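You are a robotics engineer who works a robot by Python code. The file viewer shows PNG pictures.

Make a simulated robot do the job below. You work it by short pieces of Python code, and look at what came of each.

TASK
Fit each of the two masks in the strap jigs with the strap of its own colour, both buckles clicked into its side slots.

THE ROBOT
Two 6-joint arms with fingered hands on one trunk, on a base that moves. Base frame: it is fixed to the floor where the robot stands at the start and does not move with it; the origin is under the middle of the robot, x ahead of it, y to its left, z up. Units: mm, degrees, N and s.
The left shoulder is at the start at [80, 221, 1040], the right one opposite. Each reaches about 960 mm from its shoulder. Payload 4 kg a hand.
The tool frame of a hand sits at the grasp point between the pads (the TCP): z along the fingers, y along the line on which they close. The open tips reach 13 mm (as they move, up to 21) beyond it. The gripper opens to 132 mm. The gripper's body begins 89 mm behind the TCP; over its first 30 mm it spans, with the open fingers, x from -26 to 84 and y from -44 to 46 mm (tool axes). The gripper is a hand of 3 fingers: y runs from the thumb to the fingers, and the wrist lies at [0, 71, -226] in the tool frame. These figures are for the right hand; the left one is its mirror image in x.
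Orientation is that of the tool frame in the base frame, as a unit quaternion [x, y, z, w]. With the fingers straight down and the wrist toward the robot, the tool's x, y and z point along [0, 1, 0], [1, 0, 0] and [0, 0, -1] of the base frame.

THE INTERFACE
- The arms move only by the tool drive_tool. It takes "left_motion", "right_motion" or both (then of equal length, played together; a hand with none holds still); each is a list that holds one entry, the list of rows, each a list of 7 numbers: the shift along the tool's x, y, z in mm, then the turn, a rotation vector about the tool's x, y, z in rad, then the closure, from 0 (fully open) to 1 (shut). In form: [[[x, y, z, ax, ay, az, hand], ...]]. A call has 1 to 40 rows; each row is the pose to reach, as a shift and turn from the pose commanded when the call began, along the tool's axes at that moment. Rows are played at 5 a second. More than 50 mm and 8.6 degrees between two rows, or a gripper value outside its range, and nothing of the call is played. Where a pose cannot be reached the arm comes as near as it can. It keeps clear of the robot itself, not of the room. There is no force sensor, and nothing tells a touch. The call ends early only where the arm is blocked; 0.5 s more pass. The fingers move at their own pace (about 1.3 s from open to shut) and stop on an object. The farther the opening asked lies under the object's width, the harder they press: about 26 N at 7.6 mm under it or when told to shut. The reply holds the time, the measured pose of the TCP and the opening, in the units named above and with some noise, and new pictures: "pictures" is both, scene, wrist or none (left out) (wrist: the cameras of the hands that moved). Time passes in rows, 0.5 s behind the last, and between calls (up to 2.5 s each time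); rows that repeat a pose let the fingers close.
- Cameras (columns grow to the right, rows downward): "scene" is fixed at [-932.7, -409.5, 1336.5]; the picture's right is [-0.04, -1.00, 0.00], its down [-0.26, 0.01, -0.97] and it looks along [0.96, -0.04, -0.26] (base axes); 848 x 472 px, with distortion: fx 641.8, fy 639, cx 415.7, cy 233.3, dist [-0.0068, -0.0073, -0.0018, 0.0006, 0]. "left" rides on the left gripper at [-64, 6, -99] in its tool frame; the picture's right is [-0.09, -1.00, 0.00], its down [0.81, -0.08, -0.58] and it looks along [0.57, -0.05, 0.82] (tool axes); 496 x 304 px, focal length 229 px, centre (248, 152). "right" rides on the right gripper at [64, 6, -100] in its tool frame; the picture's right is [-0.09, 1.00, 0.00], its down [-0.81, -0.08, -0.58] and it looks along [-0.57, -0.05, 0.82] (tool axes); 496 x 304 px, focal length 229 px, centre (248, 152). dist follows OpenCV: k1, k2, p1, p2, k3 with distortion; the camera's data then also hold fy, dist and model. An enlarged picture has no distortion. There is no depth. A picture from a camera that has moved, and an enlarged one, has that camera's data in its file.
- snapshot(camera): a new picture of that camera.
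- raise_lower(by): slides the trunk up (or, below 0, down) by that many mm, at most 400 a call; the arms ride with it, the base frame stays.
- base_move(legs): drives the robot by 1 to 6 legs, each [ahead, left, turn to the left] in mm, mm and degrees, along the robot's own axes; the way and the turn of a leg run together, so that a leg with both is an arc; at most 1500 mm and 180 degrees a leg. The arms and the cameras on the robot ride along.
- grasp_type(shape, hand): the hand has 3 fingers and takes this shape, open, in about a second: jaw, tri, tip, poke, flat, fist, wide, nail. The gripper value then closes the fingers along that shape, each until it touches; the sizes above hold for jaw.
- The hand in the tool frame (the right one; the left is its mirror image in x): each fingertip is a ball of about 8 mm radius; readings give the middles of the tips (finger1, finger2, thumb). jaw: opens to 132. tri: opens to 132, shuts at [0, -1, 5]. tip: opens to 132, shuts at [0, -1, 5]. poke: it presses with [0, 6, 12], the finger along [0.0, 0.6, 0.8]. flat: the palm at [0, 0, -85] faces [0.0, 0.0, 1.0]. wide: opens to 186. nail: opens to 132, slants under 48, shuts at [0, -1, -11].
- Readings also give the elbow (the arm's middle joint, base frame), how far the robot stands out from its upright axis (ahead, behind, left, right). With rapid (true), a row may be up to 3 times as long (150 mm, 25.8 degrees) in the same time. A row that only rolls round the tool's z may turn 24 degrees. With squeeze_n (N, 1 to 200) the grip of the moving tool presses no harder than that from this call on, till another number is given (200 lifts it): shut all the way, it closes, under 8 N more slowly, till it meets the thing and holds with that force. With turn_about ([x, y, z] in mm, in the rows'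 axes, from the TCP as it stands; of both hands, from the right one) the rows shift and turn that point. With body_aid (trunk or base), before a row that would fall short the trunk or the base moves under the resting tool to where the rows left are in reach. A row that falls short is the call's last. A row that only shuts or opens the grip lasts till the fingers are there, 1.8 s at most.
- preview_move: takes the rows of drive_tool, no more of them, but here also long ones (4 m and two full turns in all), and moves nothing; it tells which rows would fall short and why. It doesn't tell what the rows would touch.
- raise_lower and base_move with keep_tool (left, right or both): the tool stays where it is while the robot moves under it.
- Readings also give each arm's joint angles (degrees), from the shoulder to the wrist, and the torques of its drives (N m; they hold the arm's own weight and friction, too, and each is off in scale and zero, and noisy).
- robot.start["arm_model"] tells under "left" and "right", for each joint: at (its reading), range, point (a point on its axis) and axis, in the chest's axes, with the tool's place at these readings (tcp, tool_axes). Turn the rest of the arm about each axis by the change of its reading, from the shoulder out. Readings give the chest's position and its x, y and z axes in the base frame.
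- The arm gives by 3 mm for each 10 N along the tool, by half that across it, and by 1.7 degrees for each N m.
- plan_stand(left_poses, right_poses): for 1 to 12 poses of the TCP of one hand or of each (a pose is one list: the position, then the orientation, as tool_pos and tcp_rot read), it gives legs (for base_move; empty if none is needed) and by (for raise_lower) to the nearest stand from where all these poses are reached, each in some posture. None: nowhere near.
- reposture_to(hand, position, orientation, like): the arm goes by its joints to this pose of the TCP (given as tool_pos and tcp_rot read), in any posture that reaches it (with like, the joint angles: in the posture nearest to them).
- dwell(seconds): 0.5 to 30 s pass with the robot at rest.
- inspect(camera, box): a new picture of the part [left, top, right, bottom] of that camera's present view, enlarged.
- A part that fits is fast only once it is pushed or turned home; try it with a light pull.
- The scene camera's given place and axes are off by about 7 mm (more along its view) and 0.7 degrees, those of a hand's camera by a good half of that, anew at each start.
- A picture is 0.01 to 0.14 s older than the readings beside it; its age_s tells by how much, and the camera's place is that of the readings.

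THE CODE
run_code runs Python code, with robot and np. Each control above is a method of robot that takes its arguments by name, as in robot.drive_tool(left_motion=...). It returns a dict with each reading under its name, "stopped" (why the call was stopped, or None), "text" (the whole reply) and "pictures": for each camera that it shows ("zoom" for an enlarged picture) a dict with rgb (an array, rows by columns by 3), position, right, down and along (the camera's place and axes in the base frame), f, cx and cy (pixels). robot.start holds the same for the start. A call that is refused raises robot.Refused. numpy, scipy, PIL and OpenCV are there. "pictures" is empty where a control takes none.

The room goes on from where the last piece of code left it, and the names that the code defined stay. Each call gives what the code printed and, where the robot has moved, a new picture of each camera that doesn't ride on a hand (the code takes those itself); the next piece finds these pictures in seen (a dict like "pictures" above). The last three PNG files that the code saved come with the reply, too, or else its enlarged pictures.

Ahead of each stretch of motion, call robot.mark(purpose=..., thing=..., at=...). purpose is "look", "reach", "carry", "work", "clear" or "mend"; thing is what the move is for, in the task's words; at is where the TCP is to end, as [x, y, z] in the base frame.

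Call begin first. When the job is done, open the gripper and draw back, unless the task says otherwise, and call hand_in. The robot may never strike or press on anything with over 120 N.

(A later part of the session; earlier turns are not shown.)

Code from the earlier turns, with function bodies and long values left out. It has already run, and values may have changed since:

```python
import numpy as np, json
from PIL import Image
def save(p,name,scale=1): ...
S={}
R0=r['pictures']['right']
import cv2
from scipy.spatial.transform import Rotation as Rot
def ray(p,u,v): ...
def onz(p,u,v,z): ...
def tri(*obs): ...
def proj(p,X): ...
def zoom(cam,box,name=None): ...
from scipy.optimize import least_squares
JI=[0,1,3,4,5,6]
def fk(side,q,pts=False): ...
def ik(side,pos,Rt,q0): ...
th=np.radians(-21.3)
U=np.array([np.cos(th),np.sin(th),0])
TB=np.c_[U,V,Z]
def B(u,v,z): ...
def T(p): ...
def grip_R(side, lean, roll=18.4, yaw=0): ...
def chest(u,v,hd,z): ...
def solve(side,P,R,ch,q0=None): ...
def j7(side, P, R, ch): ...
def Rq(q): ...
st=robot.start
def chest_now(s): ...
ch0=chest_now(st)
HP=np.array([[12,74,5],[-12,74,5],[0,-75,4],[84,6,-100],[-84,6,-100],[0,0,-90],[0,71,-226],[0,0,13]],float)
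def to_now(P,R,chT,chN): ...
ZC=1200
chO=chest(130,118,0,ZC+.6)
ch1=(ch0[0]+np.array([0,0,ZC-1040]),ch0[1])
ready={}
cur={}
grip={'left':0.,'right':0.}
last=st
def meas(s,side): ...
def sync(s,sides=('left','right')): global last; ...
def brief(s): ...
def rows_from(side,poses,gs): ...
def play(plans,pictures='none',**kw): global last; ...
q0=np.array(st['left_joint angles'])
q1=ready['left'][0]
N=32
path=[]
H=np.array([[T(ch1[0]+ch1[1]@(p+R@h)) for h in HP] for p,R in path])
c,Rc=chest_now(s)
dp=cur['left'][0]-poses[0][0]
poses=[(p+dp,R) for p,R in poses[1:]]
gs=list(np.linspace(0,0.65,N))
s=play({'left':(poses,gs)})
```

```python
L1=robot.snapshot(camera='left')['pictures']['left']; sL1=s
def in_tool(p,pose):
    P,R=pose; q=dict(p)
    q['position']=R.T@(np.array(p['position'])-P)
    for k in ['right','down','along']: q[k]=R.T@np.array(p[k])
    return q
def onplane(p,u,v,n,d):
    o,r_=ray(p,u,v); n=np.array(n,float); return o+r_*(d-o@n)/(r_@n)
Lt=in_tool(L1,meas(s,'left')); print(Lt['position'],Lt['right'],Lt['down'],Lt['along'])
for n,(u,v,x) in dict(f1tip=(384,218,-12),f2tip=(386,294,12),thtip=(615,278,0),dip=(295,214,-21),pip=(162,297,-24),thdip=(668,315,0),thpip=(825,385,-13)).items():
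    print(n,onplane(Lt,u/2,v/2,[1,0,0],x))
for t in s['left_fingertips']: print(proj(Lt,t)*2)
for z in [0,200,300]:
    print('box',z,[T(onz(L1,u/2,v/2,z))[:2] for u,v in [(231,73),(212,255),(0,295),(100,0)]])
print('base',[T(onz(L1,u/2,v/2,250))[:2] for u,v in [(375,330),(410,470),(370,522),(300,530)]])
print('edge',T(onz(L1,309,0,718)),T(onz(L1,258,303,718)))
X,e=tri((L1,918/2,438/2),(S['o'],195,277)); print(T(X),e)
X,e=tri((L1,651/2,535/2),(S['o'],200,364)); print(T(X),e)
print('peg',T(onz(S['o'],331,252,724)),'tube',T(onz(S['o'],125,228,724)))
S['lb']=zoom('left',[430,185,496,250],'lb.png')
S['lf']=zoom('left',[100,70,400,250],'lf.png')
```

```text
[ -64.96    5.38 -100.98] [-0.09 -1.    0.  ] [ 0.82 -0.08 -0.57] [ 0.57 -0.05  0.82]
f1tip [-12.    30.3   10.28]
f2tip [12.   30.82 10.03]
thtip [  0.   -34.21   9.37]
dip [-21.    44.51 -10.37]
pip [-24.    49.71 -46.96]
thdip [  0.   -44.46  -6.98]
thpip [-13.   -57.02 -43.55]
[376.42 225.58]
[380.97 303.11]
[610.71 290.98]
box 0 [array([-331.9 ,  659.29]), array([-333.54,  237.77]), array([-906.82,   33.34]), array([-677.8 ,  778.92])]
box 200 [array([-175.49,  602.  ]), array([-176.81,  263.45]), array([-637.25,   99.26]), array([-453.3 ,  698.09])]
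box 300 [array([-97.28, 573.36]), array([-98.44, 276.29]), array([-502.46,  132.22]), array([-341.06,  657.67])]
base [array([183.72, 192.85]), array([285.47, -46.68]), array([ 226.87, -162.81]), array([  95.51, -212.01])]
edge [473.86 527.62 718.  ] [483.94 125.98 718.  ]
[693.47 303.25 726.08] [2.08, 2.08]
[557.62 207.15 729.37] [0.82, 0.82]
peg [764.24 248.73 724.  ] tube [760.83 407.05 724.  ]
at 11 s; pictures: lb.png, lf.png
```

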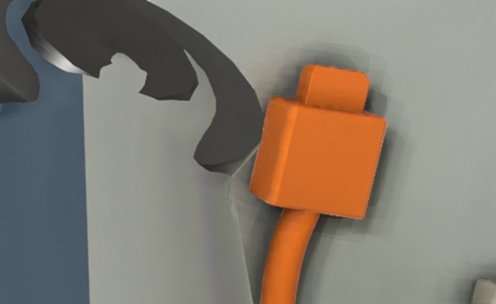

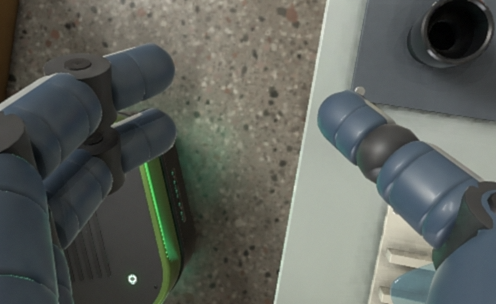

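```python
p=S['lb']
C=np.array([T(onz(p,u,v,726)) for u,v in [(286,102),(387,119),(366,219),(274,206)]]); print(C)
print('sides',[np.linalg.norm(C[i]-C[(i+1)%4]).round(1) for i in range(4)])
d=(C[0]+C[1]-C[2]-C[3])/2; print('dir',np.degrees(np.arctan2(d[0],d[1])), 'centre',C.mean(0))
for z in [718,716,714]: print(z,T(onz(p,268,97,z)),T(onz(p,250,190,z)))
print('tongue',[T(onz(p,u,v,724)) for u,v in [(311,67),(369,73),(364,110),(307,105)]])
def show(side,lst,ch):
    out=[]
    for lean,u,v,z in lst:
        q,e=j7(side,B(u,v,z),grip_R(side,lean,17),ch); out.append((q[4:].round(0).tolist(),round(e)))
    return out
for zc in [1100,1200]:
  for vb in [-60,0,60]:
    print('pickL',zc,vb,show('left',[(60,693,303,727),(45,690,250,850),(30,690,150,950)],chest(130,vb,0,zc)))
for zc in [1250,1350]:
  for vb in [-330,-450,-520]:
    ch=chest(150,vb,0,zc)
    print('orange',zc,vb,'L',show('left',[(0,700,-450,980),(-30,789,-535,830),(-30,789,-535,783)],ch),'R',show('right',[(-10,680,-620,850),(-10,789,-713,783)],ch))
for zc in [1250,1350,1420]:
  for vb in [-250,-330,-400]:
    ch=chest(150,vb,0,zc)
    print('green',zc,vb,'L',show('left',[(0,680,-300,980),(-30,789,-289,783)],ch),'R',show('right',[(-10,680,-470,850),(-10,789,-466,783)],ch))
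```

```text
[[683.79 314.53 726.  ]
 [707.46 315.2  726.  ]
 [709.53 288.85 726.  ]
 [687.93 287.38 726.  ]]
sides [np.float64(23.7), np.float64(26.4), np.float64(21.6), np.float64(27.5)]
dir -6.62543583433855 centre [697.17 301.49 726.  ]
718 [685.37 313.44 718.  ] [687.43 288.09 718.  ]
716 [686.86 313.07 716.  ] [688.94 287.56 716.  ]
714 [688.36 312.7  714.  ] [690.45 287.02 714.  ]
tongue [array([688.66, 324.25, 724.  ]), array([702.05, 325.53, 724.  ]), array([703.41, 315.98, 724.  ]), array([690.26, 314.44, 724.  ])]
pickL 1100 -60 [([-41.0, -76.0, 142.0], 0), ([-30.0, -103.0, 137.0], 0), ([-27.0, -115.0, 147.0], 34)]
pickL 1100 0 [([-45.0, -80.0, 148.0], 0), ([-35.0, -104.0, 142.0], 0), ([-32.0, -115.0, 151.0], 32)]
pickL 1100 60 [([-49.0, -85.0, 153.0], 0), ([-40.0, -106.0, 147.0], 0), ([-36.0, -115.0, 155.0], 27)]
pickL 1200 -60 [([-45.0, -64.0, 154.0], 0), ([-29.0, -89.0, 145.0], 0), ([-23.0, -110.0, 152.0], 0)]
pickL 1200 0 [([-49.0, -69.0, 160.0], 0), ([-34.0, -91.0, 151.0], 0), ([-28.0, -111.0, 157.0], 0)]
pickL 1200 60 [([-52.0, -75.0, 166.0], 0), ([-38.0, -94.0, 156.0], 0), ([-31.0, -110.0, 162.0], 0)]
orange 1250 -330 L [([-14.0, -100.0, 194.0], 0), ([11.0, -52.0, 203.0], 0), ([12.0, -45.0, 201.0], 0)] R [([30.0, -93.0, 159.0], 0), ([34.0, -79.0, 144.0], 0)]
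orange 1250 -450 L [([-6.0, -106.0, 186.0], 0), ([21.0, -60.0, 192.0], 0), ([22.0, -53.0, 189.0], 0)] R [([19.0, -89.0, 172.0], 0), ([27.0, -76.0, 157.0], 0)]
orange 1250 -520 L [([-1.0, -108.0, 181.0], 0), ([27.0, -64.0, 185.0], 0), ([29.0, -58.0, 182.0], 0)] R [([13.0, -86.0, 180.0], 0), ([22.0, -74.0, 164.0], 0)]
orange 1350 -330 L [([-14.0, -87.0, 198.0], 0), ([15.0, -36.0, 198.0], 0), ([19.0, -27.0, 192.0], 0)] R [([30.0, -79.0, 151.0], 0), ([36.0, -66.0, 135.0], 0)]
orange 1350 -450 L [([-6.0, -91.0, 187.0], 0), ([25.0, -46.0, 184.0], 0), ([30.0, -38.0, 179.0], 0)] R [([20.0, -73.0, 166.0], 0), ([30.0, -62.0, 149.0], 0)]
orange 1350 -520 L [([-1.0, -93.0, 181.0], 0), ([32.0, -51.0, 176.0], 0), ([36.0, -44.0, 170.0], 0)] R [([13.0, -70.0, 176.0], 0), ([25.0, -59.0, 157.0], 0)]
green 1250 -250 L [([-11.0, -105.0, 190.0], 0), ([26.0, -56.0, 184.0], 0)] R [([24.0, -91.0, 166.0], 0), ([24.0, -75.0, 161.0], 0)]
green 1250 -330 L [([-5.0, -108.0, 184.0], 0), ([33.0, -62.0, 176.0], 0)] R [([17.0, -88.0, 175.0], 0), ([18.0, -72.0, 170.0], 0)]
green 1250 -400 L [([2.0, -110.0, 179.0], 0), ([39.0, -66.0, 169.0], 0)] R [([10.0, -85.0, 183.0], 0), ([12.0, -69.0, 178.0], 0)]
green 1350 -250 L [([-10.0, -91.0, 192.0], 0), ([34.0, -42.0, 173.0], 0)] R [([25.0, -75.0, 159.0], 0), ([26.0, -60.0, 154.0], 0)]
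green 1350 -330 L [([-5.0, -93.0, 185.0], 0), ([40.0, -48.0, 164.0], 0)] R [([17.0, -71.0, 170.0], 0), ([20.0, -57.0, 164.0], 0)]
green 1350 -400 L [([1.0, -94.0, 178.0], 0), ([45.0, -54.0, 156.0], 0)] R [([10.0, -69.0, 180.0], 0), ([14.0, -54.0, 173.0], 0)]
green 1420 -250 L [([-10.0, -81.0, 194.0], 0), ([46.0, -31.0, 158.0], 0)] R [([27.0, -65.0, 154.0], 0), ([31.0, -49.0, 147.0], 0)]
green 1420 -330 L [([-5.0, -82.0, 186.0], 0), ([50.0, -39.0, 150.0], 0)] R [([19.0, -60.0, 166.0], 0), ([24.0, -45.0, 158.0], 0)]
green 1420 -400 L [([1.0, -83.0, 178.0], 0), ([54.0, -45.0, 143.0], 0)] R [([11.0, -58.0, 178.0], 0), ([17.0, -42.0, 169.0], 0)]
at 11 s; pictures: none, as the robot has not moved
```

```python
sync(last)
chN=chest_now(last)
P=np.array([540,-300,960.]); R=Rot.from_euler('z',-np.degrees(th),degrees=True).as_matrix()@grip_R('right',20,17)
qs=solve('right',P,R,chN,[0,25,0,100,-20,-90,160]); print(qs,T(P))
if not qs:
    P[2]=920; qs=solve('right',P,R,chN,[0,25,0,100,-20,-90,160]); print(qs,T(P))
robot.mark(purpose='reach',thing='orange strap, right buckle',at=P.tolist())
try:
    s=robot.reposture_to(hand='right',position=P.tolist(),orientation=Rot.from_matrix(R).as_quat().tolist(),like=qs[0].tolist())
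    sync(s); brief(s)
except robot.Refused as e: print('refused',e)
Pr,Rr,qr=P,R,qs[0]
```

```text
[] [612.09 -83.35 960.  ]
[array([   3.17,   22.88,    0.  ,  125.56,   -3.16, -110.14,  150.81])] [612.09 -83.35 920.  ]
left uvz [449.87 359.15 896.1 ] gap 46.4 q [-19.7, 22.4, 0.0, 117.9, -24.7, -105.5, 156.8] tips [[-12.3, 31.1, 4.9], [11.7, 31.2, 4.9], [0.5, -31.8, 3.1]]
right uvz [611.75 -83.59 919.4 ] gap 132.0 q [3.2, 22.8, 0.0, 126.1, -3.0, -110.4, 151.1] tips [[12.3, 73.6, 5.4], [-11.8, 74.1, 5.3], [0.5, -74.2, 4.2]]
t 17.6 stopped None base [0.1, 0.0, 0.3] chest [3.1, 0.4, 1198.8]
at 18 s; pictures: scene
```

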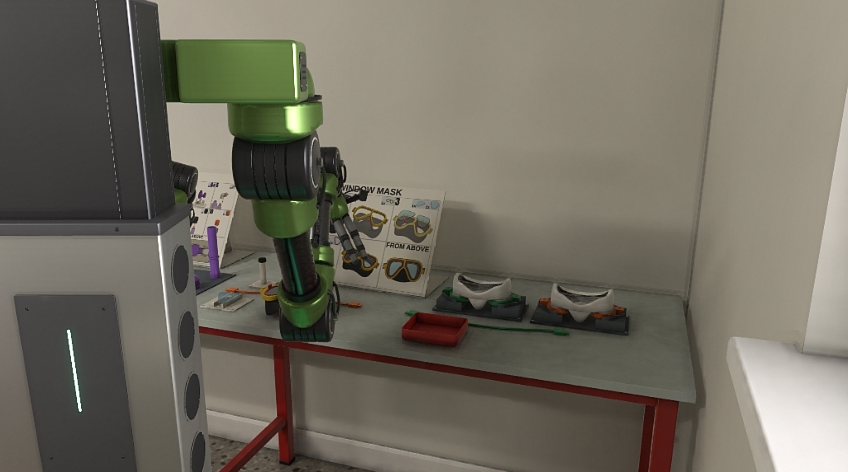

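```python
R1=robot.snapshot(camera='right')['pictures']['right']; sR1=s; save(R1,'r1.png',2)
S['r1z']=zoom('right',[150,60,400,260])
def base_to(u,v,hd=0,via=()):
    x,y,h=last['robot x, y, heading']; legs=[]
    for (uu,vv) in list(via)+[(u,v)]:
        tgt=B(uu,vv,0); H=np.degrees(th)+hd; dh=H-h
        d=np.array([tgt[0]-x,tgt[1]-y]); a=np.radians(h+dh/2)
        k=1 if abs(dh)<.01 else np.radians(dh)/2/np.sin(np.radians(dh)/2)
        legs.append([float(k*(d[0]*np.cos(a)+d[1]*np.sin(a))),float(k*(-d[0]*np.sin(a)+d[1]*np.cos(a))),float(dh)])
        x,y,h=tgt[0],tgt[1],H
    print(legs); return legs
robot.mark(purpose='reach',thing='orange strap, left buckle',at=B(680,150,897).tolist())
s=robot.base_move(legs=base_to(130,0)); sync(s); brief(s); print(T([*s['robot x, y, heading'][:2],0]))
L2=robot.snapshot(camera='left')['pictures']['left']; sL2=s; save(L2,'l2.png',2)
R2=robot.snapshot(camera='right')['pictures']['right']; sR2=s; save(R2,'r2.png',2)
```

```text
[[128.3577721584603, -24.522754615119496, -21.6]]
left uvz [680.97 167.51 897.3 ] gap 46.4 q [-19.7, 22.4, 0.0, 117.9, -24.7, -105.5, 156.8] tips [[-12.3, 31.1, 4.9], [11.7, 31.2, 4.9], [0.5, -31.8, 3.1]]
right uvz [ 669.58 -304.04  919.4 ] gap 132.0 q [3.1, 23.0, 0.0, 125.9, -3.2, -110.6, 151.0] tips [[12.3, 73.6, 5.4], [-11.8, 74.1, 5.3], [0.5, -74.2, 4.2]]
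t 19.8 stopped None base [123.5, -51.9, -21.5] chest [123.6, -50.1, 1198.5]
[133.92  -3.49   0.  ]
at 20 s; pictures: scene, r1.png, l2.png, r2.png
```

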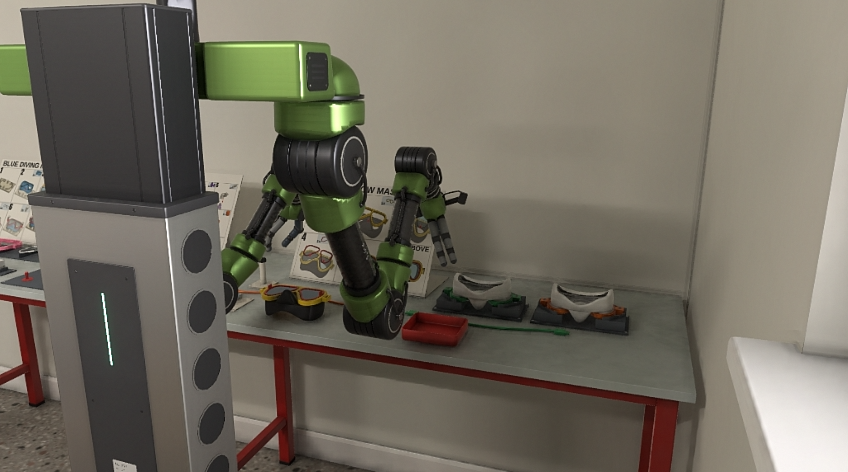

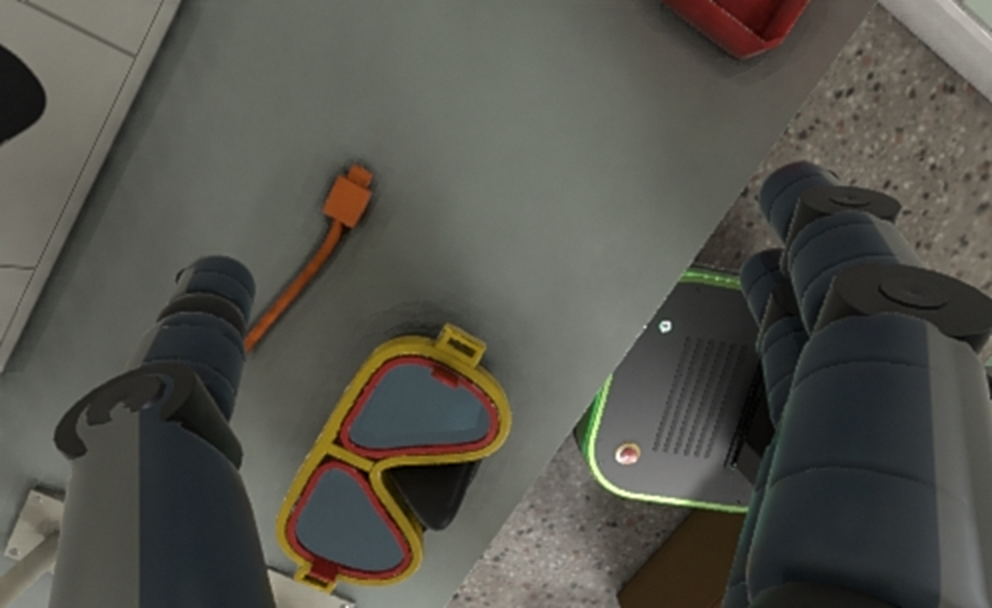

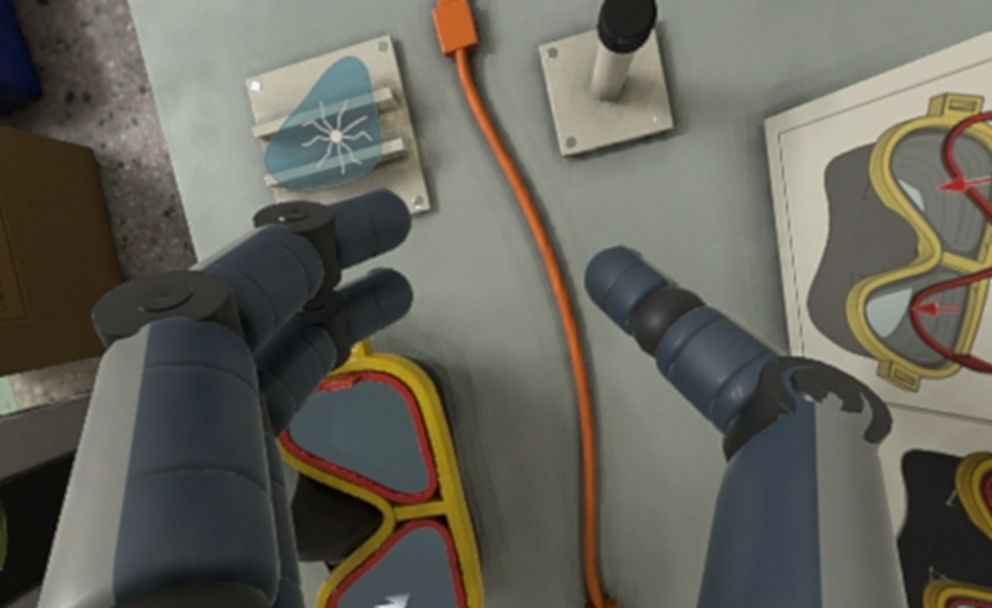

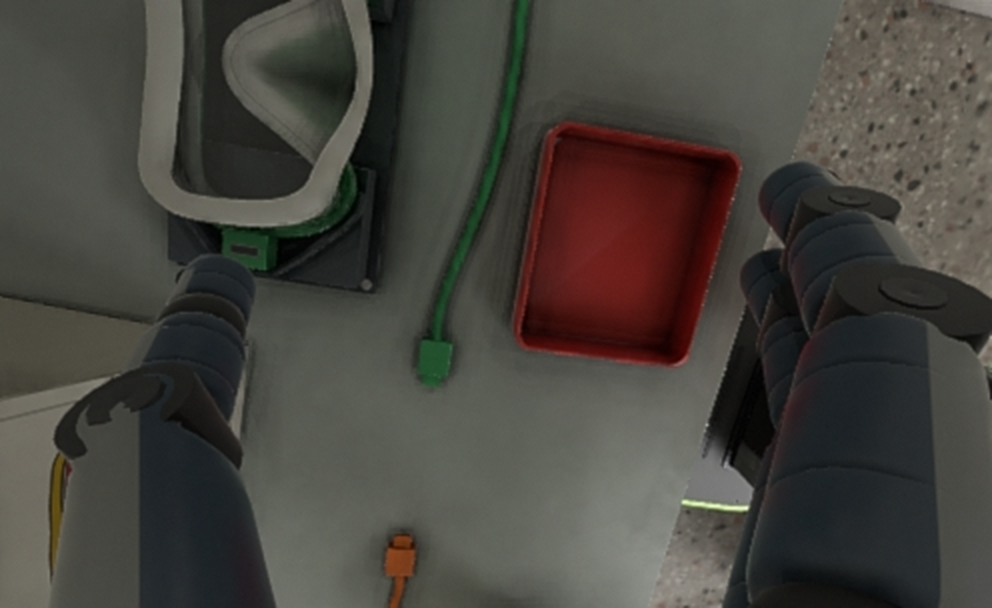

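```python
for p,s_,sd in [(L1,sL1,'left'),(L2,sL2,'left'),(R1,sR1,'right'),(R2,sR2,'right'),(R0,st,'right')]:
    q=in_tool(p,meas(s_,sd)); print(sd,q['position'],np.round(q['along']*1000))
def h(p,u,v): return (p,u/2,v/2)
def pt(n,*o):
    X,e=tri(*o); print(n,T(X),e); return X
pt('lens screw',h(L1,651,535),h(L2,255,86)) 
pt('lens screw alt',h(L1,651,535),h(L2,418,203)) 
pt('obL rear',h(L1,905,461),h(L2,460,51))
pt('obR',h(R1,348,203),h(R2,400,560))
pt('peg cap',h(L2,628,12),(S['o'],326,145))
for n,(p,u,v,z) in dict(pegbase=(L2,607,88,724),pl1=(L2,541,45,723),pl2=(L2,562,157,723),pl3=(L2,673,127,723),lens1=(L2,390,36,723),lens2=(L2,431,209,723),
  obL=(L2,456,24,726),obR=(R1,348,203,726),obR2=(R2,400,560,726),m3lug=(R1,467,338,775),m3c=(R1,385,342,775),m3c2=(R1,280,520,775),m3l=(L2,420,365,775),
  gbL=(R2,435,358,726),tray1=(R2,514,345,746),tray2=(R2,553,124,746),tray3=(R2,686,367,746),jig=(R2,375,293,724),jigblk=(R2,355,270,748),gslot=(R2,244,250,766),skirt=(R2,250,226,805),card=(R2,250,340,718),card2=(L2,765,120,718)).items():
    print(n,T(onz(p,u/2,v/2,z)))
S['gs']=zoom('right',[80,90,200,160],'gs.png')
S['gbl']=zoom('right',[185,155,250,205],'gbl.png')
S['ol2']=zoom('left',[195,0,345,90],'ol2.png')
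```

```text
left [ -64.96    5.38 -100.98] [572. -51. 819.]
left [-63.71   5.9  -98.7 ] [574. -53. 817.]
right [  66.14    4.65 -100.33] [-572.  -53.  819.]
right [ 64.95   5.61 -98.9 ] [-573.  -51.  818.]
right [  63.45    6.29 -100.24] [-575.  -53.  816.]
lens screw [552.93 265.08 801.28] [25.7, 25.7]
lens screw alt [590.13 209.56 699.67] [29.4, 29.4]
obL rear [669.55 293.79 753.98] [1.03, 1.03]
obR [683.83 -54.29 756.96] [1.1, 1.1]
peg cap [752.43 254.34 803.92] [12.96, 12.96]
pegbase [747.8  264.11 724.  ]
pl1 [714.53 298.33 723.  ]
pl2 [714.49 230.92 723.  ]
pl3 [781.33 233.28 723.  ]
lens1 [624.54 327.16 723.  ]
lens2 [627.32 217.74 723.  ]
obL [666.9 321.8 726. ]
obR [690.47 -48.51 726.  ]
obR2 [682.73 -23.97 726.  ]
m3lug [585.25 -23.5  775.  ]
m3c [625.93   3.72 775.  ]
m3c2 [625.01 148.46 775.  ]
m3l [615.52 128.79 775.  ]
gbL [ 681.14 -203.12  726.  ]
tray1 [ 630.41 -228.88  746.  ]
tray2 [ 634.66 -370.18  746.  ]
tray3 [ 506.7  -231.87  746.  ]
jig [ 728.75 -243.36  724.  ]
jigblk [ 739.03 -262.76  748.  ]
gslot [ 797.62 -268.01  766.  ]
skirt [ 778.76 -289.19  805.  ]
card [ 811.25 -193.21  718.  ]
card2 [834.38 226.14 718.  ]
at 20 s; pictures: gs.png, gbl.png, ol2.png
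```

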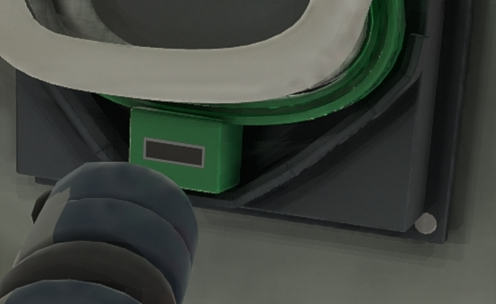

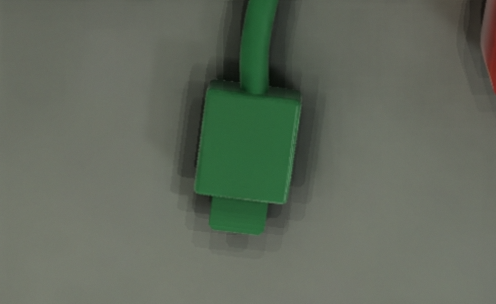

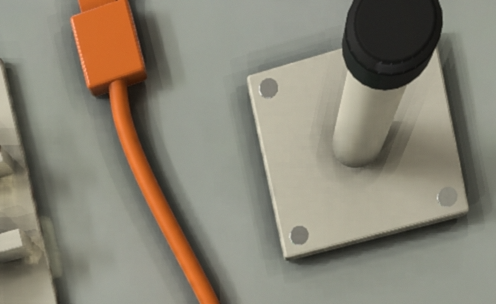

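```python
print(R2['position'],S['gs']['position'],S['gbl']['position'])
print(R2['along']*1000,S['gs']['along']*1000,S['gbl']['along']*1000)
S['lf2']=zoom('left',[160,80,340,175],'lf2.png')
S['rf']=zoom('right',[355,70,435,160],'rf.png')
S['rt']=zoom('right',[70,115,150,175],'rt.png')
print(sL2['left_fingertips'],sR2['right_fingertips'])
```

```text
[ 516.6 -555.9 1034.1] [ 516.6 -555.9 1034.1] [ 516.6 -555.9 1034.1]
[ -19.3  276.6 -960.8] [ -19.3  276.6 -960.8] [ -19.3  276.6 -960.8]
[[-12.3, 31.1, 4.9], [11.7, 31.2, 4.9], [0.5, -31.8, 3.1]] [[12.3, 73.6, 5.4], [-11.8, 74.1, 5.3], [0.5, -74.2, 4.2]]
at 20 s; pictures: lf2.png, rf.png, rt.png
```

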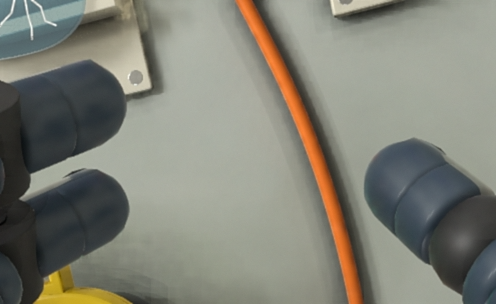

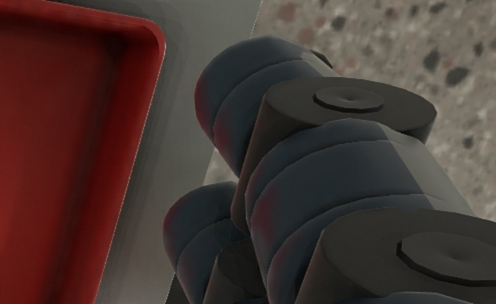

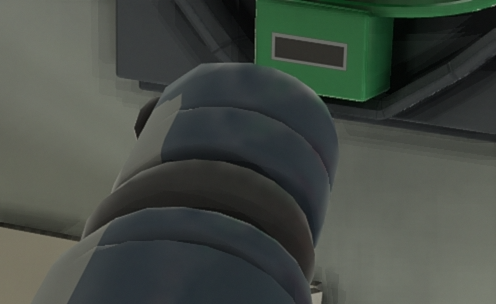

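```python
CAL={'scene':np.zeros(6),'left':np.zeros(6),'right':np.zeros(6)}
def corr(p,c):
    A=np.c_[p['right'],p['down'],p['along']]
    Uu,_,Vt=np.linalg.svd(A); A=Uu@Vt
    A2=A@Rot.from_rotvec(np.radians(c[3:])).as_matrix()
    q=dict(p); q['position']=np.array(p['position'])+A@c[:3]; q['right'],q['down'],q['along']=A2.T
    return q
def nray(p,u,v):
    o,d=ray(p,u,v); A=np.c_[p['right'],p['down'],p['along']]; c=np.linalg.solve(A,d); return c/np.linalg.norm(c)
NOM={'left':dict(position=np.array([-64.,6,-99.5]),right=np.array([-.0915,-.9958,0]),down=np.array([.814,-.075,-.576]),along=np.array([.5735,-.0525,.8175])),
     'right':dict(position=np.array([64.3,5.8,-99.8]),right=np.array([-.0915,.9958,0]),down=np.array([-.814,-.075,-.576]),along=np.array([-.5735,-.0525,.8175]))}
OBS=[]  # (point, cam, pose id, picture, u, v, sigma_px)
def ob(n,cam,pid,p,u,v,sg=1.0): OBS.append((n,cam,pid,p,nray(p,u,v),sg/p['f']))
def ob2(n,cam,pid,p,u,v,sg=1.5): ob(n,cam,pid,p,u/2,v/2,sg/2)
def obs_(n,p,u,v,sg=2): ob(n,'scene',None,p,u,v,sg)
ob2('lensFR','left','L1',L1,651,535); obs_('lensFR',S['o'],200,364)
ob2('lensFL','left','L2',L2,255,86); obs_('lensFL',S['o'],74,348)
ob('lensBR','left','L2',S['lf2'],135,77); obs_('lensBR',S['o'],279,320)
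ob('pegFL','left','L2',S['ol2'],268,88); obs_('pegFL',S['o'],280,262)
ob('pegBR','left','L2',S['ol2'],447,196); obs_('pegBR',S['o'],389,251); ob2('pegBR','right','R1',R1,14,551,3)
ob('pegFR','left','L2',S['ol2'],299,235)
ob('gjFL','right','R2',S['gs'],426,223); obs_('gjFL',S['b'],140,333)
ob('gL','right','R2',S['rt'],309,51,2); obs_('gL',S['b'],225,209)
ob('ojFR','right','R0',S['r1'],156,209); obs_('ojFR',S['c'],712,406)
ob('ojFL','right','R0',S['r1'],272,57); obs_('ojFL',S['c'],126,330)
ob('gjFR','right','R0',S['r1'],295,28); obs_('gjFR',S['b'],671,402)
ob2('obR','right','R1',R1,348,203,2); ob2('obR','right','R2',R2,400,561,2); obs_('obR',S['o'],720,339)
ob('obL','left','L1',S['lb'],328,161,3); ob('obL','left','L2',S['ol2'],107,40,3); obs_('obL',S['o'],197,276)
ob('gbL','right','R2',S['gbl'],247,146,3); obs_('gbL',S['f'],181,166,3)
ob('gbR','right','R0',S['r1'],185,104,2); obs_('gbR',S['c'],298,392,3)
BALL=[] # (cam, centre in tool, radius, outline rays)
def ball(cam,c,r_,p,px): BALL.append((cam,np.array(c,float),r_,[nray(p,*x) for x in px]))
ball('left',[-12,31.1,4.9],8,S['lf2'],[(90,59.5),(113,73),(126,98),(120,125)])
ball('left',[12,31.1,4.9],8,S['lf2'],[(92,168),(116,179),(129,202),(123,227)])
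ball('left',[0,-31.8,3.6],9,S['lf2'],[(412,138),(378,153),(364,183),(370,207)])
ball('right',[12,73.8,5.3],8,S['rf'],[(265,35),(225,49),(199,75),(195,105)])
ball('right',[-12,73.8,5.3],8,S['rf'],[(215,182),(180,198),(163,228)])
ball('right',[0,-74.6,4.2],9,S['rt'],[(230,62),(290,75),(328,108),(338,140)])
SAME=[['lensFR','lensFL','lensBR'],['pegFL','pegBR','pegFR'],['gjFL','ojFR','ojFL','gjFR'],['obR','obL','gbL','gbR']]
PTS={}; PN={}
def BA(verbose=True):
    names=sorted({o[0] for o in OBS}); pids=sorted({o[2] for o in OBS if o[2]})
    cams=['scene','left','right']
    x0=np.r_[np.concatenate([CAL[c] for c in cams]),np.concatenate([PN.get(k,np.zeros(6)) for k in pids])]
    for n in names:
        if n not in PTS:
            o=[o for o in OBS if o[0]==n][0]; p=o[3]; d=np.c_[p['right'],p['down'],p['along']]@o[4]; PTS[n]=p['position']+d*(755-p['position'][2])/d[2]
    x0=np.r_[x0,np.concatenate([PTS[n] for n in names])]
    n0=18+6*len(pids)
    def f(x,rep=False):
        cal={c:x[6*i:6*i+6] for i,c in enumerate(cams)}; pn={k:x[18+6*i:24+6*i] for i,k in enumerate(pids)}
        P={n:x[n0+3*i:n0+3*i+3] for i,n in enumerate(names)}
        r_=[cal['scene']/[7,7,12,.7,.7,.7],cal['left']/[4,4,4,.4,.4,.4],cal['right']/[4,4,4,.4,.4,.4]]
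        for k in pids: r_.append(pn[k]/[.8,.8,.8,.12,.12,.12])
        for n,cam,pid,p,d,sg in OBS:
            q=corr(p,cal[cam]+(pn[pid] if pid else 0)); w=P[n]-q['position']; c=np.array([w@q['right'],w@q['down'],w@q['along']])
            e=(c[:2]/c[2]-d[:2]/d[2])/sg; r_.append(e)
            if rep and np.abs(e).max()>2: print('res',n,cam,pid,e)
        for cam,c,rad,ds in BALL:
            q=corr(NOM[cam],cal[cam]); w=c-q['position']; w=np.array([w@q['right'],w@q['down'],w@q['along']])
            e=np.array([np.linalg.norm(np.cross(w,d))-rad for d in ds]); r_.append(e/.7)
            if rep: print('ball',cam,e)
        for g in SAME:
            z=np.array([P[n][2] for n in g if n in P]); r_.append((z-z.mean())/.3)
        if rep: CAL.update(cal); PN.update(pn); PTS.update(P)
        return np.concatenate(r_)
    s_=least_squares(f,x0); f(s_.x,True)
    sd=np.sqrt(np.diag(np.linalg.inv(s_.jac.T@s_.jac)))
    print('cost',s_.cost,CAL)
    if verbose:
        for i,n in enumerate(names): print(n,T(PTS[n]),sd[n0+3*i:n0+3*i+3])
BA()
```

```text
res pegBR scene None [-3.29 -2.62]
res pegBR right R1 [ 1.38 -6.15]
res obR scene None [2.8  1.23]
ball left [-0.37 -0.65 -0.53 -0.45]
ball left [ 0.4  -0.08 -0.27 -0.59]
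ball left [ 0.42 -0.5  -0.8  -0.82]
ball right [-0.85 -0.42  0.39  0.59]
ball right [-0.14 -0.    0.27]
ball right [ 0.92  0.59  0.25 -0.28]
cost 74.86304681471822 {'scene': array([10.95,  4.1 , -2.55,  1.28, -1.01, -0.54]), 'left': array([-0.24,  3.08, -2.49,  0.4 , -0.23,  0.18]), 'right': array([-1.66,  3.39,  3.53,  0.29,  0.54,  0.82])}
gL [ 779.17 -274.15  802.92] [1.62 1.02 2.38]
gbL [ 680.42 -215.35  763.95] [1.09 1.02 1.71]
gbR [ 691.75 -571.11  763.89] [2.74 2.13 1.73]
gjFL [ 726.65 -256.02  763.65] [1.09 0.94 2.09]
gjFR [ 734.43 -468.19  763.39] [2.51 1.69 2.11]
lensBR [627.09 219.8  759.29] [1.23 1.22 1.76]
lensFL [545.47 305.83 759.18] [1.67 1.75 1.75]
lensFR [548.16 219.72 759.24] [1.36 1.61 1.75]
obL [667.89 306.51 763.83] [1.42 1.57 1.69]
obR [680.87 -56.51 763.86] [1.21 1.1  1.71]
ojFL [ 733.87 -501.01  763.43] [2.51 1.79 2.11]
ojFR [ 735.07 -713.91  763.39] [2.76 2.54 2.12]
pegBR [763.46 231.34 764.46] [1.59 1.31 2.06]
pegFL [715.74 277.36 764.3 ] [1.42 1.51 2.06]
pegFR [716.67 230.37 764.38] [1.32 1.27 2.08]
at 20 s; pictures: none, as the robot has not moved
```

```python
OBS[:]=[o for o in OBS if not (o[0]=='pegBR' and o[2]=='R1')]
BALL[:]=[(a,b,c-0.3,d) for a,b,c,d in BALL]
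BA()
def C_(p,cam,pid=None): return corr(p,CAL[cam]+(PN.get(pid,0) if pid else 0))
zb=np.mean([PTS[n][2] for n in SAME[3]])
p=C_(S['gbl'],'right','R2')
Cg=np.array([T(onz(p,u,v,zb)) for u,v in [(207,88),(298,97),(286,204),(194,194)]]); print(Cg,[np.linalg.norm(Cg[i]-Cg[(i+1)%4]).round(1) for i in range(4)])
print('tongue',[T(onz(p,u,v,zb-3)) for u,v in [(212,199),(267,205),(264,235),(210,229)]])
print('cord',np.linalg.norm(onz(p,240,60,zb-5)-onz(p,267,60,zb-5)))
p=C_(S['lb'],'left','L1')
Co=np.array([T(onz(p,u,v,zb)) for u,v in [(286,102),(387,119),(366,219),(274,206)]]); print(Co,[np.linalg.norm(Co[i]-Co[(i+1)%4]).round(1) for i in range(4)])
p=C_(S['rt'],'right','R2'); zs=PTS['gL'][2]
Cs=np.array([T(onz(p,u,v,zs)) for u,v in [(275,35),(344,46),(343,68),(274,57)]]); print(Cs,[np.linalg.norm(Cs[i]-Cs[(i+1)%4]).round(1) for i in range(4)])
Cs=np.array([T(onz(p,u,v,zs)) for u,v in [(272,31),(348,43),(346,72),(271,61)]]); print([np.linalg.norm(Cs[i]-Cs[(i+1)%4]).round(1) for i in range(4)])
p=C_(S['gb'],'scene')
a=onplane(p,338,236,U,T(PTS['gbR'])[0]-10); b=onplane(p,335,280,U,T(PTS['gbR'])[0]-10); print('T',a[2]-b[2])
a=onplane(p,505,260,U,T(PTS['gbR'])[0]-6); b=onplane(p,504,280,U,T(PTS['gbR'])[0]-6); print('tongue T',a[2]-b[2])
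sc_=C_(S['c'],'scene'); 
for n,u,v in [('oL',199,198),('oR',675,253)]: print(n,T(onz(sc_,u,v,zs)))
print('skirt top',T(onplane(sc_,617,135,U,T(PTS['gL'])[0])))
print('gR',T(onz(C_(S['b'],'scene'),655,259,zs)))
sw=C_(S['w'],'scene'); print('wall corner',T(onz(sw,565,170,755)),'table corners',T(onz(sw,555,168,755)),T(onz(sw,578,336,755)))
print('wall floor',T(onz(C_(R0,'right','R0'),2,77,0)),T(onz(C_(R0,'right','R0'),250,131,0)))
print('peg top',T(onplane(C_(S['o'],'scene'),326,145,U,740)))
```

```text
ball left [-0.41 -0.41 -0.02  0.2 ]
ball left [ 0.55  0.22  0.13 -0.17]
ball left [ 0.18 -0.2  -0.06  0.05]
ball right [-0.14 -0.26  0.1   0.05]
ball right [ 0.61  0.09 -0.21]
ball right [ 0.06 -0.2  -0.07 -0.09]
cost 11.585636939508467 {'scene': array([ 2.07, -1.63,  2.4 ,  0.84, -0.73, -0.48]), 'left': array([-0.16,  2.88, -0.84,  0.24, -0.35,  0.42]), 'right': array([ 1.3 ,  3.78,  2.63,  0.26, -0.29,  0.05])}
gL [ 785.03 -271.43  793.46] [1.83 1.08 2.66]
gbL [ 681.35 -213.36  757.64] [1.14 1.04 1.89]
gbR [ 690.32 -569.76  757.66] [2.74 2.18 1.9 ]
gjFL [ 729.33 -254.18  756.85] [1.18 0.97 2.26]
gjFR [ 732.48 -466.99  756.77] [2.5  1.74 2.27]
lensBR [626.66 218.12 753.69] [1.35 1.25 1.87]
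lensFL [544.95 305.12 753.64] [1.77 1.78 1.86]
lensFR [547.14 217.99 753.72] [1.43 1.65 1.86]
obL [668.81 305.38 757.61] [1.52 1.61 1.87]
obR [682.63 -51.98 757.59] [1.39 1.17 1.89]
ojFL [ 732.08 -499.81  756.83] [2.51 1.83 2.27]
ojFR [ 734.31 -712.7   756.82] [2.8  2.58 2.28]
pegBR [766.39 230.19 753.41] [1.79 1.37 2.36]
pegFL [717.28 277.96 753.5 ] [1.6  1.56 2.35]
pegFR [717.97 229.57 753.45] [1.48 1.32 2.38]
[[ 691.4  -224.95  757.63]
 [ 672.49 -225.96  757.63]
 [ 671.21 -201.61  757.63]
 [ 690.76 -200.94  757.63]] [np.float64(18.9), np.float64(24.4), np.float64(19.6), np.float64(24.0)]
tongue [array([ 686.92, -199.  ,  754.63]), array([ 675.1 , -199.4 ,  754.63]), array([ 674.67, -192.33,  754.63]), array([ 686.36, -191.98,  754.63])]
cord 5.657872419599579
[[657.24 316.93 757.63]
 [678.17 317.37 757.63]
 [679.75 293.97 757.63]
 [660.65 292.79 757.63]] [np.float64(20.9), np.float64(23.5), np.float64(19.1), np.float64(24.4)]
[[ 791.61 -273.43  793.46]
 [ 778.37 -273.51  793.46]
 [ 778.34 -268.99  793.46]
 [ 791.64 -268.94  793.46]] [np.float64(13.2), np.float64(4.5), np.float64(13.3), np.float64(4.5)]
[np.float64(14.6), np.float64(6.0), np.float64(14.5), np.float64(6.1)]
T 6.99744347833996
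tongue T 3.1627728501916863
oL [ 786.83 -516.85  793.46]
oR [ 789.83 -694.15  793.46]
skirt top [ 785.03 -670.    838.86]
gR [ 787.56 -448.44  793.46]
wall corner [1037.09 -860.86  755.  ] table corners [1041.33 -846.79  755.  ] [ 479.02 -848.33  755.  ]
wall floor [-826.59 -877.34    0.  ] [ 516.76 -830.49    0.  ]
peg top [740.   253.43 829.74]
at 20 s; pictures: none, as the robot has not moved
```

```python
from scipy.spatial.transform import Slerp
ZT=749.7
def poff(side): return np.array([6. if side=='left' else -6.,0,4.3])
def ppose(side,P,R): return (np.array(P,float)-R@poff(side),R)
def gval(gap): return float(np.clip(1-gap/132.,0,1))
def interp(side,wps,n,g1=None,ease=True,about=None):
    # smooth path through waypoints (poses), n rows, turning about the pinch point
    off=poff(side) if about is None else np.array(about,float)
    W=[cur[side]]+list(wps); Pp=np.array([p+R@off for p,R in W]); Rs=Rot.from_matrix([R for p,R in W])
    d=[max(np.linalg.norm(Pp[i+1]-Pp[i]),np.degrees((Rs[i+1]*Rs[i].inv()).magnitude())*4,1e-3) for i in range(len(W)-1)]
    k=np.r_[0,np.cumsum(d)]/sum(d); k[-1]=1; sl=Slerp(k,Rs)
    from scipy.interpolate import PchipInterpolator
    f=PchipInterpolator(k,Pp) if len(W)>2 else (lambda x:Pp[0]+x*(Pp[1]-Pp[0]))
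    out=[];gs=[];g0=grip[side]; g1=g0 if g1 is None else g1
    for i in range(1,n+1):
        x=i/n; s_=min(1,0.4*x+0.6*(3*x*x-2*x**3)) if ease else x
        R=sl(s_).as_matrix(); out.append((f(s_)-R@off,R)); gs.append(g0+(g1-g0)*x)
    return out,gs
def check(side,poses,ch=None,q=None,every=1):
    c,Rc=ch or chest_now(last); q=np.array(last[side+'_joint angles']) if q is None else q; out=[]
    for p,R in poses:
        q,e=ik(side,Rc.T@(p-c),Rc.T@R,q); out.append(np.r_[q[JI],e])
    out=np.array(out); print(side,'q min',out.min(0).round(),'max',out.max(0).round(),'end',out[-1].round()); return q
Lt=corr(NOM['left'],CAL['left']); Lt.update(f=L2['f'],cx=248,cy=152)
for n,(u,v,x) in dict(dip=(295,214,-21),pip=(162,297,-24),thdip=(668,315,0),thpip=(825,385,-13),thout=(891,420,-13)).items():
    print(n,onplane(Lt,u/2,v/2,[1,0,0],x))
Rg=grip_R('left',58,15,yaw=-6)
Ppre=B(663,300,ZT+8.5+78)
pl=interp('left',[ppose('left',Ppre,Rg)],9,gval(32))
check('left',pl[0]); check('left',[ppose('left',B(665,300,ZT+8.5),grip_R('left',58,19,yaw=-6))])
robot.mark(purpose='reach',thing='orange strap, left buckle',at=pl[0][-1][0].tolist())
s=play({'left':pl}); brief(s)
L3=robot.snapshot(camera='left')['pictures']['left']; sL3=s; save(L3,'l3.png',2)
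c=proj(C_(L3,'left'),PTS['obL']); S['ob3']=zoom('left',[c[0]-41,c[1]-30,c[0]+42,c[1]+21],'ob3.png')
S['pg3']=zoom('left',[220,120,440,304],'pg3.png')
```

```text
dip [-21.    43.36 -15.87]
pip [-24.    48.1  -50.78]
thdip [  0.   -40.97 -12.3 ]
thpip [-13.   -52.05 -48.03]
thout [-13.   -58.25 -54.93]
left q min [ -19.    5.  118.  -41. -104.  143.    0.] max [-14.  21. 119. -26. -81. 156.   0.] end [-14.   5. 118. -41. -81. 143.   0.]
left q min [-14.   1. 108. -40. -72. 148.   0.] max [-14.   1. 108. -40. -72. 148.   0.] end [-14.   1. 108. -40. -72. 148.   0.]
left err [ 1.83 -2.23 -0.39] 0.39 deg
left uvz [666.32 297.03 843.  ] gap 31.1 q [-14.1, 4.6, 0.0, 118.1, -40.6, -81.2, 143.1] tips [[-11.7, 24.7, 5.5], [12.5, 23.6, 6.1], [-0.4, -24.5, 4.5]]
right uvz [ 669.86 -303.93  919.1 ] gap 132.0 q [3.1, 23.0, 0.0, 125.8, -3.2, -110.5, 151.0] tips [[12.3, 73.6, 5.4], [-11.8, 74.1, 5.3], [0.5, -74.2, 4.2]]
t 22.4 stopped None base [123.5, -51.8, -21.5] chest [123.6, -49.9, 1198.5]
at 22 s; pictures: scene, l3.png, ob3.png, pg3.png
```

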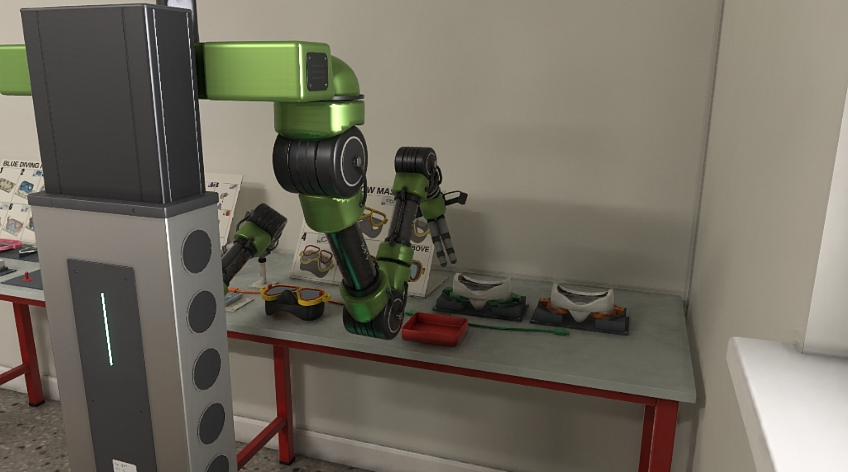

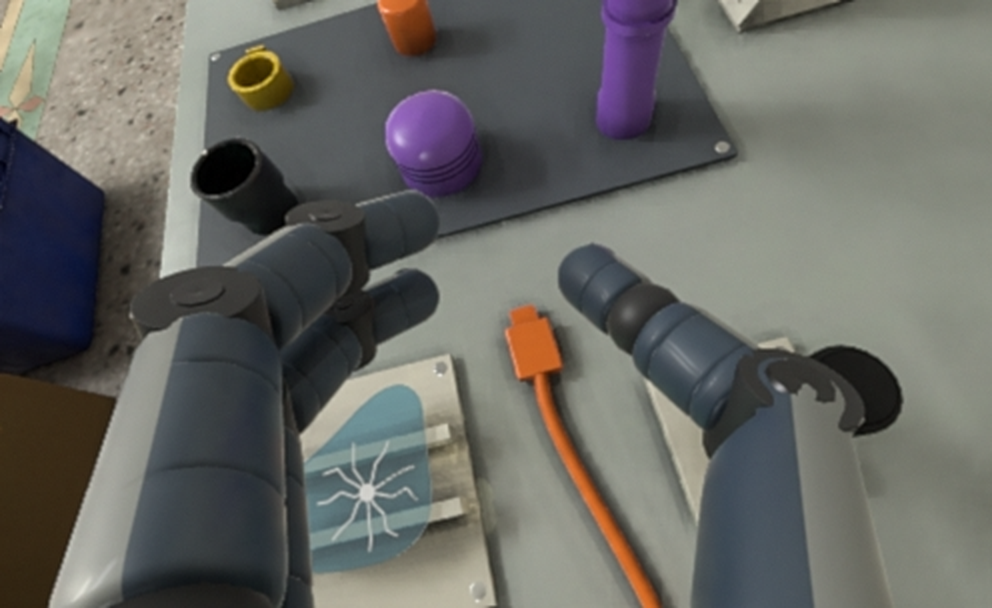

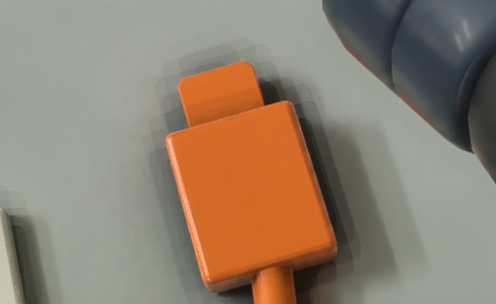

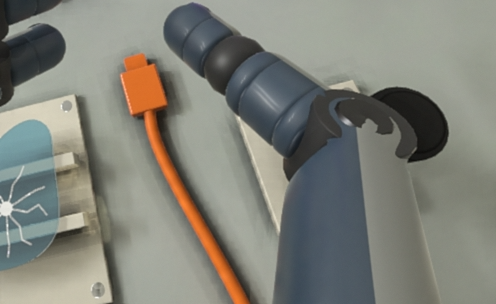

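```python
from scipy.ndimage import map_coordinates, gaussian_filter
ob('lensBR','left','L3',S['pg3'],98,290); ob('lensBL','left','L3',S['pg3'],67,106); ob2('lensBL','left','L2',L2,383,46)
SAME[0].append('lensBL')
ob('obL','left','L3',S['ob3'],247,186,3)
BA()
# buckle model: axes (W, L toward tongue, T top); origin at the body's centre
BW,BL,BT=10.,12.,4.; TW,TL,TT=6.,9.5,1.6
def box_edges(lo,hi):
    E=[]
    for ax in range(3):
        o=[i for i in range(3) if i!=ax]
        for a in (0,1):
            for b in (0,1):
                p=np.array(lo,float); p[o[0]]=(lo,hi)[a][o[0]]; p[o[1]]=(lo,hi)[b][o[1]]; q=p.copy(); q[ax]=hi[ax]
                n1=np.zeros(3); n1[o[0]]=2*a-1; n2=np.zeros(3); n2[o[1]]=2*b-1
                E.append((p,q,n1,n2))
    return E
def model_edges(): return box_edges([-BW,-BL,-BT],[BW,BL,BT]),box_edges([-TW,BL,-TT],[TW,BL+TL,TT])
def overlay(p,Pb,Rb,name,scale=2,extra=()):
    im=cv2.resize(np.ascontiguousarray(p['rgb']).astype(np.uint8),None,fx=scale,fy=scale,interpolation=cv2.INTER_CUBIC)
    def px(X): return tuple(np.round(proj(p,X)*scale*16).astype(int).tolist())
    if Pb is not None:
        cb=Rb.T@(p['position']-Pb)
        for E in model_edges():
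            for a,b,n1,n2 in E:
                if n1@(cb-a)>0 or n2@(cb-a)>0: cv2.line(im,px(Pb+Rb@a),px(Pb+Rb@b),(0,255,255),1,cv2.LINE_AA,4)
    for a,b in extra: cv2.line(im,px(a),px(b),(255,255,0),1,cv2.LINE_AA,4)
    Image.fromarray(im).save(name)
p=C_(S['ob3'],'left','L3'); zb=PTS['obL'][2]
Co=np.array([T(onz(p,u,v,zb)) for u,v in [(165,134),(291,99),(333,244),(204,279)]]); print(Co,[np.linalg.norm(Co[i]-Co[(i+1)%4]).round(1) for i in range(4)])
d=(Co[0]+Co[1]-Co[2]-Co[3]); w=(Co[1]+Co[2]-Co[0]-Co[3]); yawb=(np.degrees(np.arctan2(-d[0],d[1]))+np.degrees(np.arctan2(w[1],w[0])))/2; print('yaw',yawb,Co.mean(0))
Pb=B(*Co.mean(0))-[0,0,4]; Rb=Rot.from_euler('z',yawb,degrees=True).as_matrix()@TB
overlay(p,Pb,Rb,'ov.png')
X,e=tri((C_(S['pg3'],'left','L3'),405,122),(C_(S['ol2'],'left','L2'),395,20)); print('cap',T(X),e)
print('cap edges',[T(onz(C_(S['pg3'],'left','L3'),u,v,X[2])) for u,v in [(448,135),(390,87),(420,160)]])
print('peg centre',T((PTS['pegFL']+PTS['pegBR'])/2))
for n,(u,v,x) in dict(pip=(195,292,-24),thdip=(640,316,0),thpip=(797,385,-13),thout=(865,415,-13)).items():
    print(n,onplane(Lt,u/2,v/2,[1,0,0],x))
for yaw in [-3,-6,-9]:
    p_,R_=ppose('left',B(666,300,ZT+8.5),grip_R('left',58,15,yaw=yaw))
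    print(yaw,[T(p_+R_@np.array(x)) for x in [(0,-47,-48),(0,-38,-70),(0,-28,-92),(12,43,-50),(-12,43,-50)]])
```

```text
ball left [-0.38 -0.37  0.01  0.2 ]
ball left [ 0.59  0.25  0.14 -0.2 ]
ball left [ 0.15 -0.18 -0.01  0.1 ]
ball right [-0.14 -0.26  0.1   0.05]
ball right [ 0.61  0.1  -0.2 ]
ball right [ 0.06 -0.19 -0.06 -0.09]
cost 12.019325906296782 {'scene': array([ 1.77, -1.37,  2.98,  0.83, -0.72, -0.49]), 'left': array([-0.18,  2.73, -0.71,  0.18, -0.35,  0.48]), 'right': array([ 1.28,  3.83,  2.64,  0.29, -0.28,  0.05])}
gL [ 785.18 -271.44  793.09] [1.8  1.06 2.52]
gbL [ 681.36 -213.4   757.35] [1.13 1.03 1.79]
gbR [ 690.44 -569.69  757.37] [2.73 2.14 1.79]
gjFL [ 729.38 -254.22  756.53] [1.17 0.95 2.15]
gjFR [ 732.66 -466.93  756.45] [2.48 1.73 2.16]
lensBL [626.17 306.23 753.28] [1.06 1.35 1.82]
lensBR [626.78 218.11 753.27] [0.98 0.97 1.8 ]
lensFL [545.12 305.01 753.23] [1.42 1.5  1.79]
lensFR [546.99 217.5  753.33] [1.27 1.42 1.8 ]
obL [668.76 304.8  757.32] [1.05 1.19 1.76]
obR [682.67 -52.04 757.3 ] [1.38 1.13 1.78]
ojFL [ 732.26 -499.75  756.51] [2.49 1.82 2.16]
ojFR [ 734.44 -712.61  756.51] [2.77 2.52 2.17]
pegBR [766.47 229.97 753.  ] [1.49 1.08 2.29]
pegFL [717.39 277.76 753.09] [1.27 1.28 2.28]
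pegFR [718.03 229.39 753.04] [1.19 1.06 2.31]
[[658.65 315.63 757.32]
 [678.22 316.21 757.32]
 [678.6  293.23 757.32]
 [659.5  292.68 757.32]] [np.float64(19.6), np.float64(23.0), np.float64(19.1), np.float64(23.0)]
yaw 1.6030193558693684 [668.75 304.44 757.32]
cap [741.79 253.69 827.06] [0.41, 0.41]
cap edges [array([750.49, 247.4 , 827.06]), array([742.34, 264.26, 827.06]), array([740.15, 242.63, 827.06])]
peg centre [741.93 253.87 753.04]
pip [-24.    44.64 -49.12]
thdip [  0.   -33.73 -13.52]
thpip [-13.   -47.08 -48.45]
thout [-13.   -54.62 -54.21]
-3 [array([710.39, 249.88, 780.51]), array([700.8 , 232.94, 794.15]), array([690.25, 216.18, 808.  ]), array([620.71, 259.09, 791.5 ]), array([627.56, 271.03, 811.16])]
-6 [array([707.71, 247.63, 780.51]), array([697.24, 231.21, 794.15]), array([685.83, 215.03, 808.  ]), array([618.63, 261.52, 791.5 ]), array([626.09, 273.09, 811.16])]
-9 [array([704.91, 245.51, 780.51]), array([693.6 , 229.67, 794.15]), array([681.35, 214.1 , 808.  ]), array([616.68, 264.05, 791.5 ]), array([624.74, 275.21, 811.16])]
at 22 s; pictures: ov.png
```

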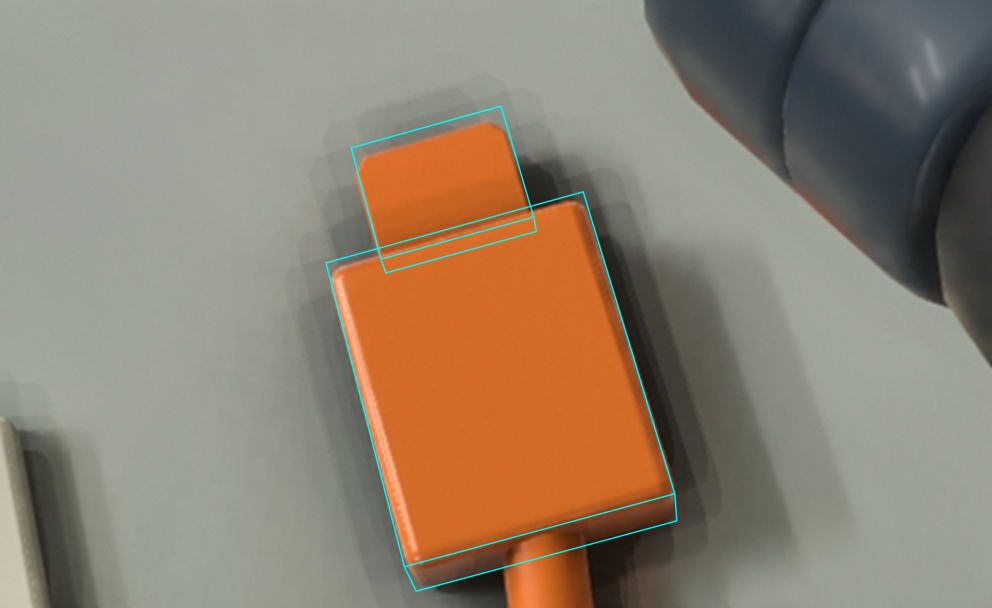

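```python
so=C_(S['o'],'scene'); r1=C_(R1,'right','R1'); l2=C_(L2,'left','L2')
for n,o in dict(lugR=[(so,603,307),h(r1,467,343)],tabR=[(so,578,284),h(r1,448,378)],tabL=[(so,360,256),h(r1,318,567)],nose=[(so,436,280),h(r1,440,520)],lugL=[(so,330,271),h(r1,316,578)]).items():
    X,e=tri(*o); print(n,T(X),e)
c,Rc=chest_now(last)
for lean in [58,61]:
    p_,R_=ppose('left',B(668,300,ZT+8.5),grip_R('left',lean,19,yaw=-3))
    q,e=ik('left',Rc.T@(p_-c),Rc.T@R_,last['left_joint angles']); _,_,Pj=fk('left',q,True)
    print(lean,q,[T(c+Rc@x) for x in Pj[3:]])
S['wr']=zoom('scene',[190,180,350,330],'wr.png')
S['wr2']=zoom('scene',[370,135,490,275],'wr2.png')
```

```text
lugR [587.29 -26.78 805.78] [1.77, 1.77]
tabR [588.33  -9.92 817.22] [0.91, 0.91]
tabL [591.81 133.51 814.12] [2.22, 2.22]
nose [551.31  60.5  823.71] [0.43, 0.43]
lugL [587.49 151.73 804.16] [2.07, 2.07]
58 [-13.69   3.14   0.   106.28 -42.07 -74.25 150.22] [array([268.5 , 204.99, 826.32]), array([380.92, 176.95, 826.91]), array([593.75, 123.85, 904.28]), array([638.23, 159.31, 863.47])]
61 [-14.74   3.05   0.   104.75 -45.41 -73.55 151.  ] [array([267.66, 204.1 , 826.23]), array([379.52, 174.01, 823.54]), array([593.36, 116.46, 894.67]), array([637.95, 154.  , 855.89])]
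at 22 s; pictures: wr.png, wr2.png
```

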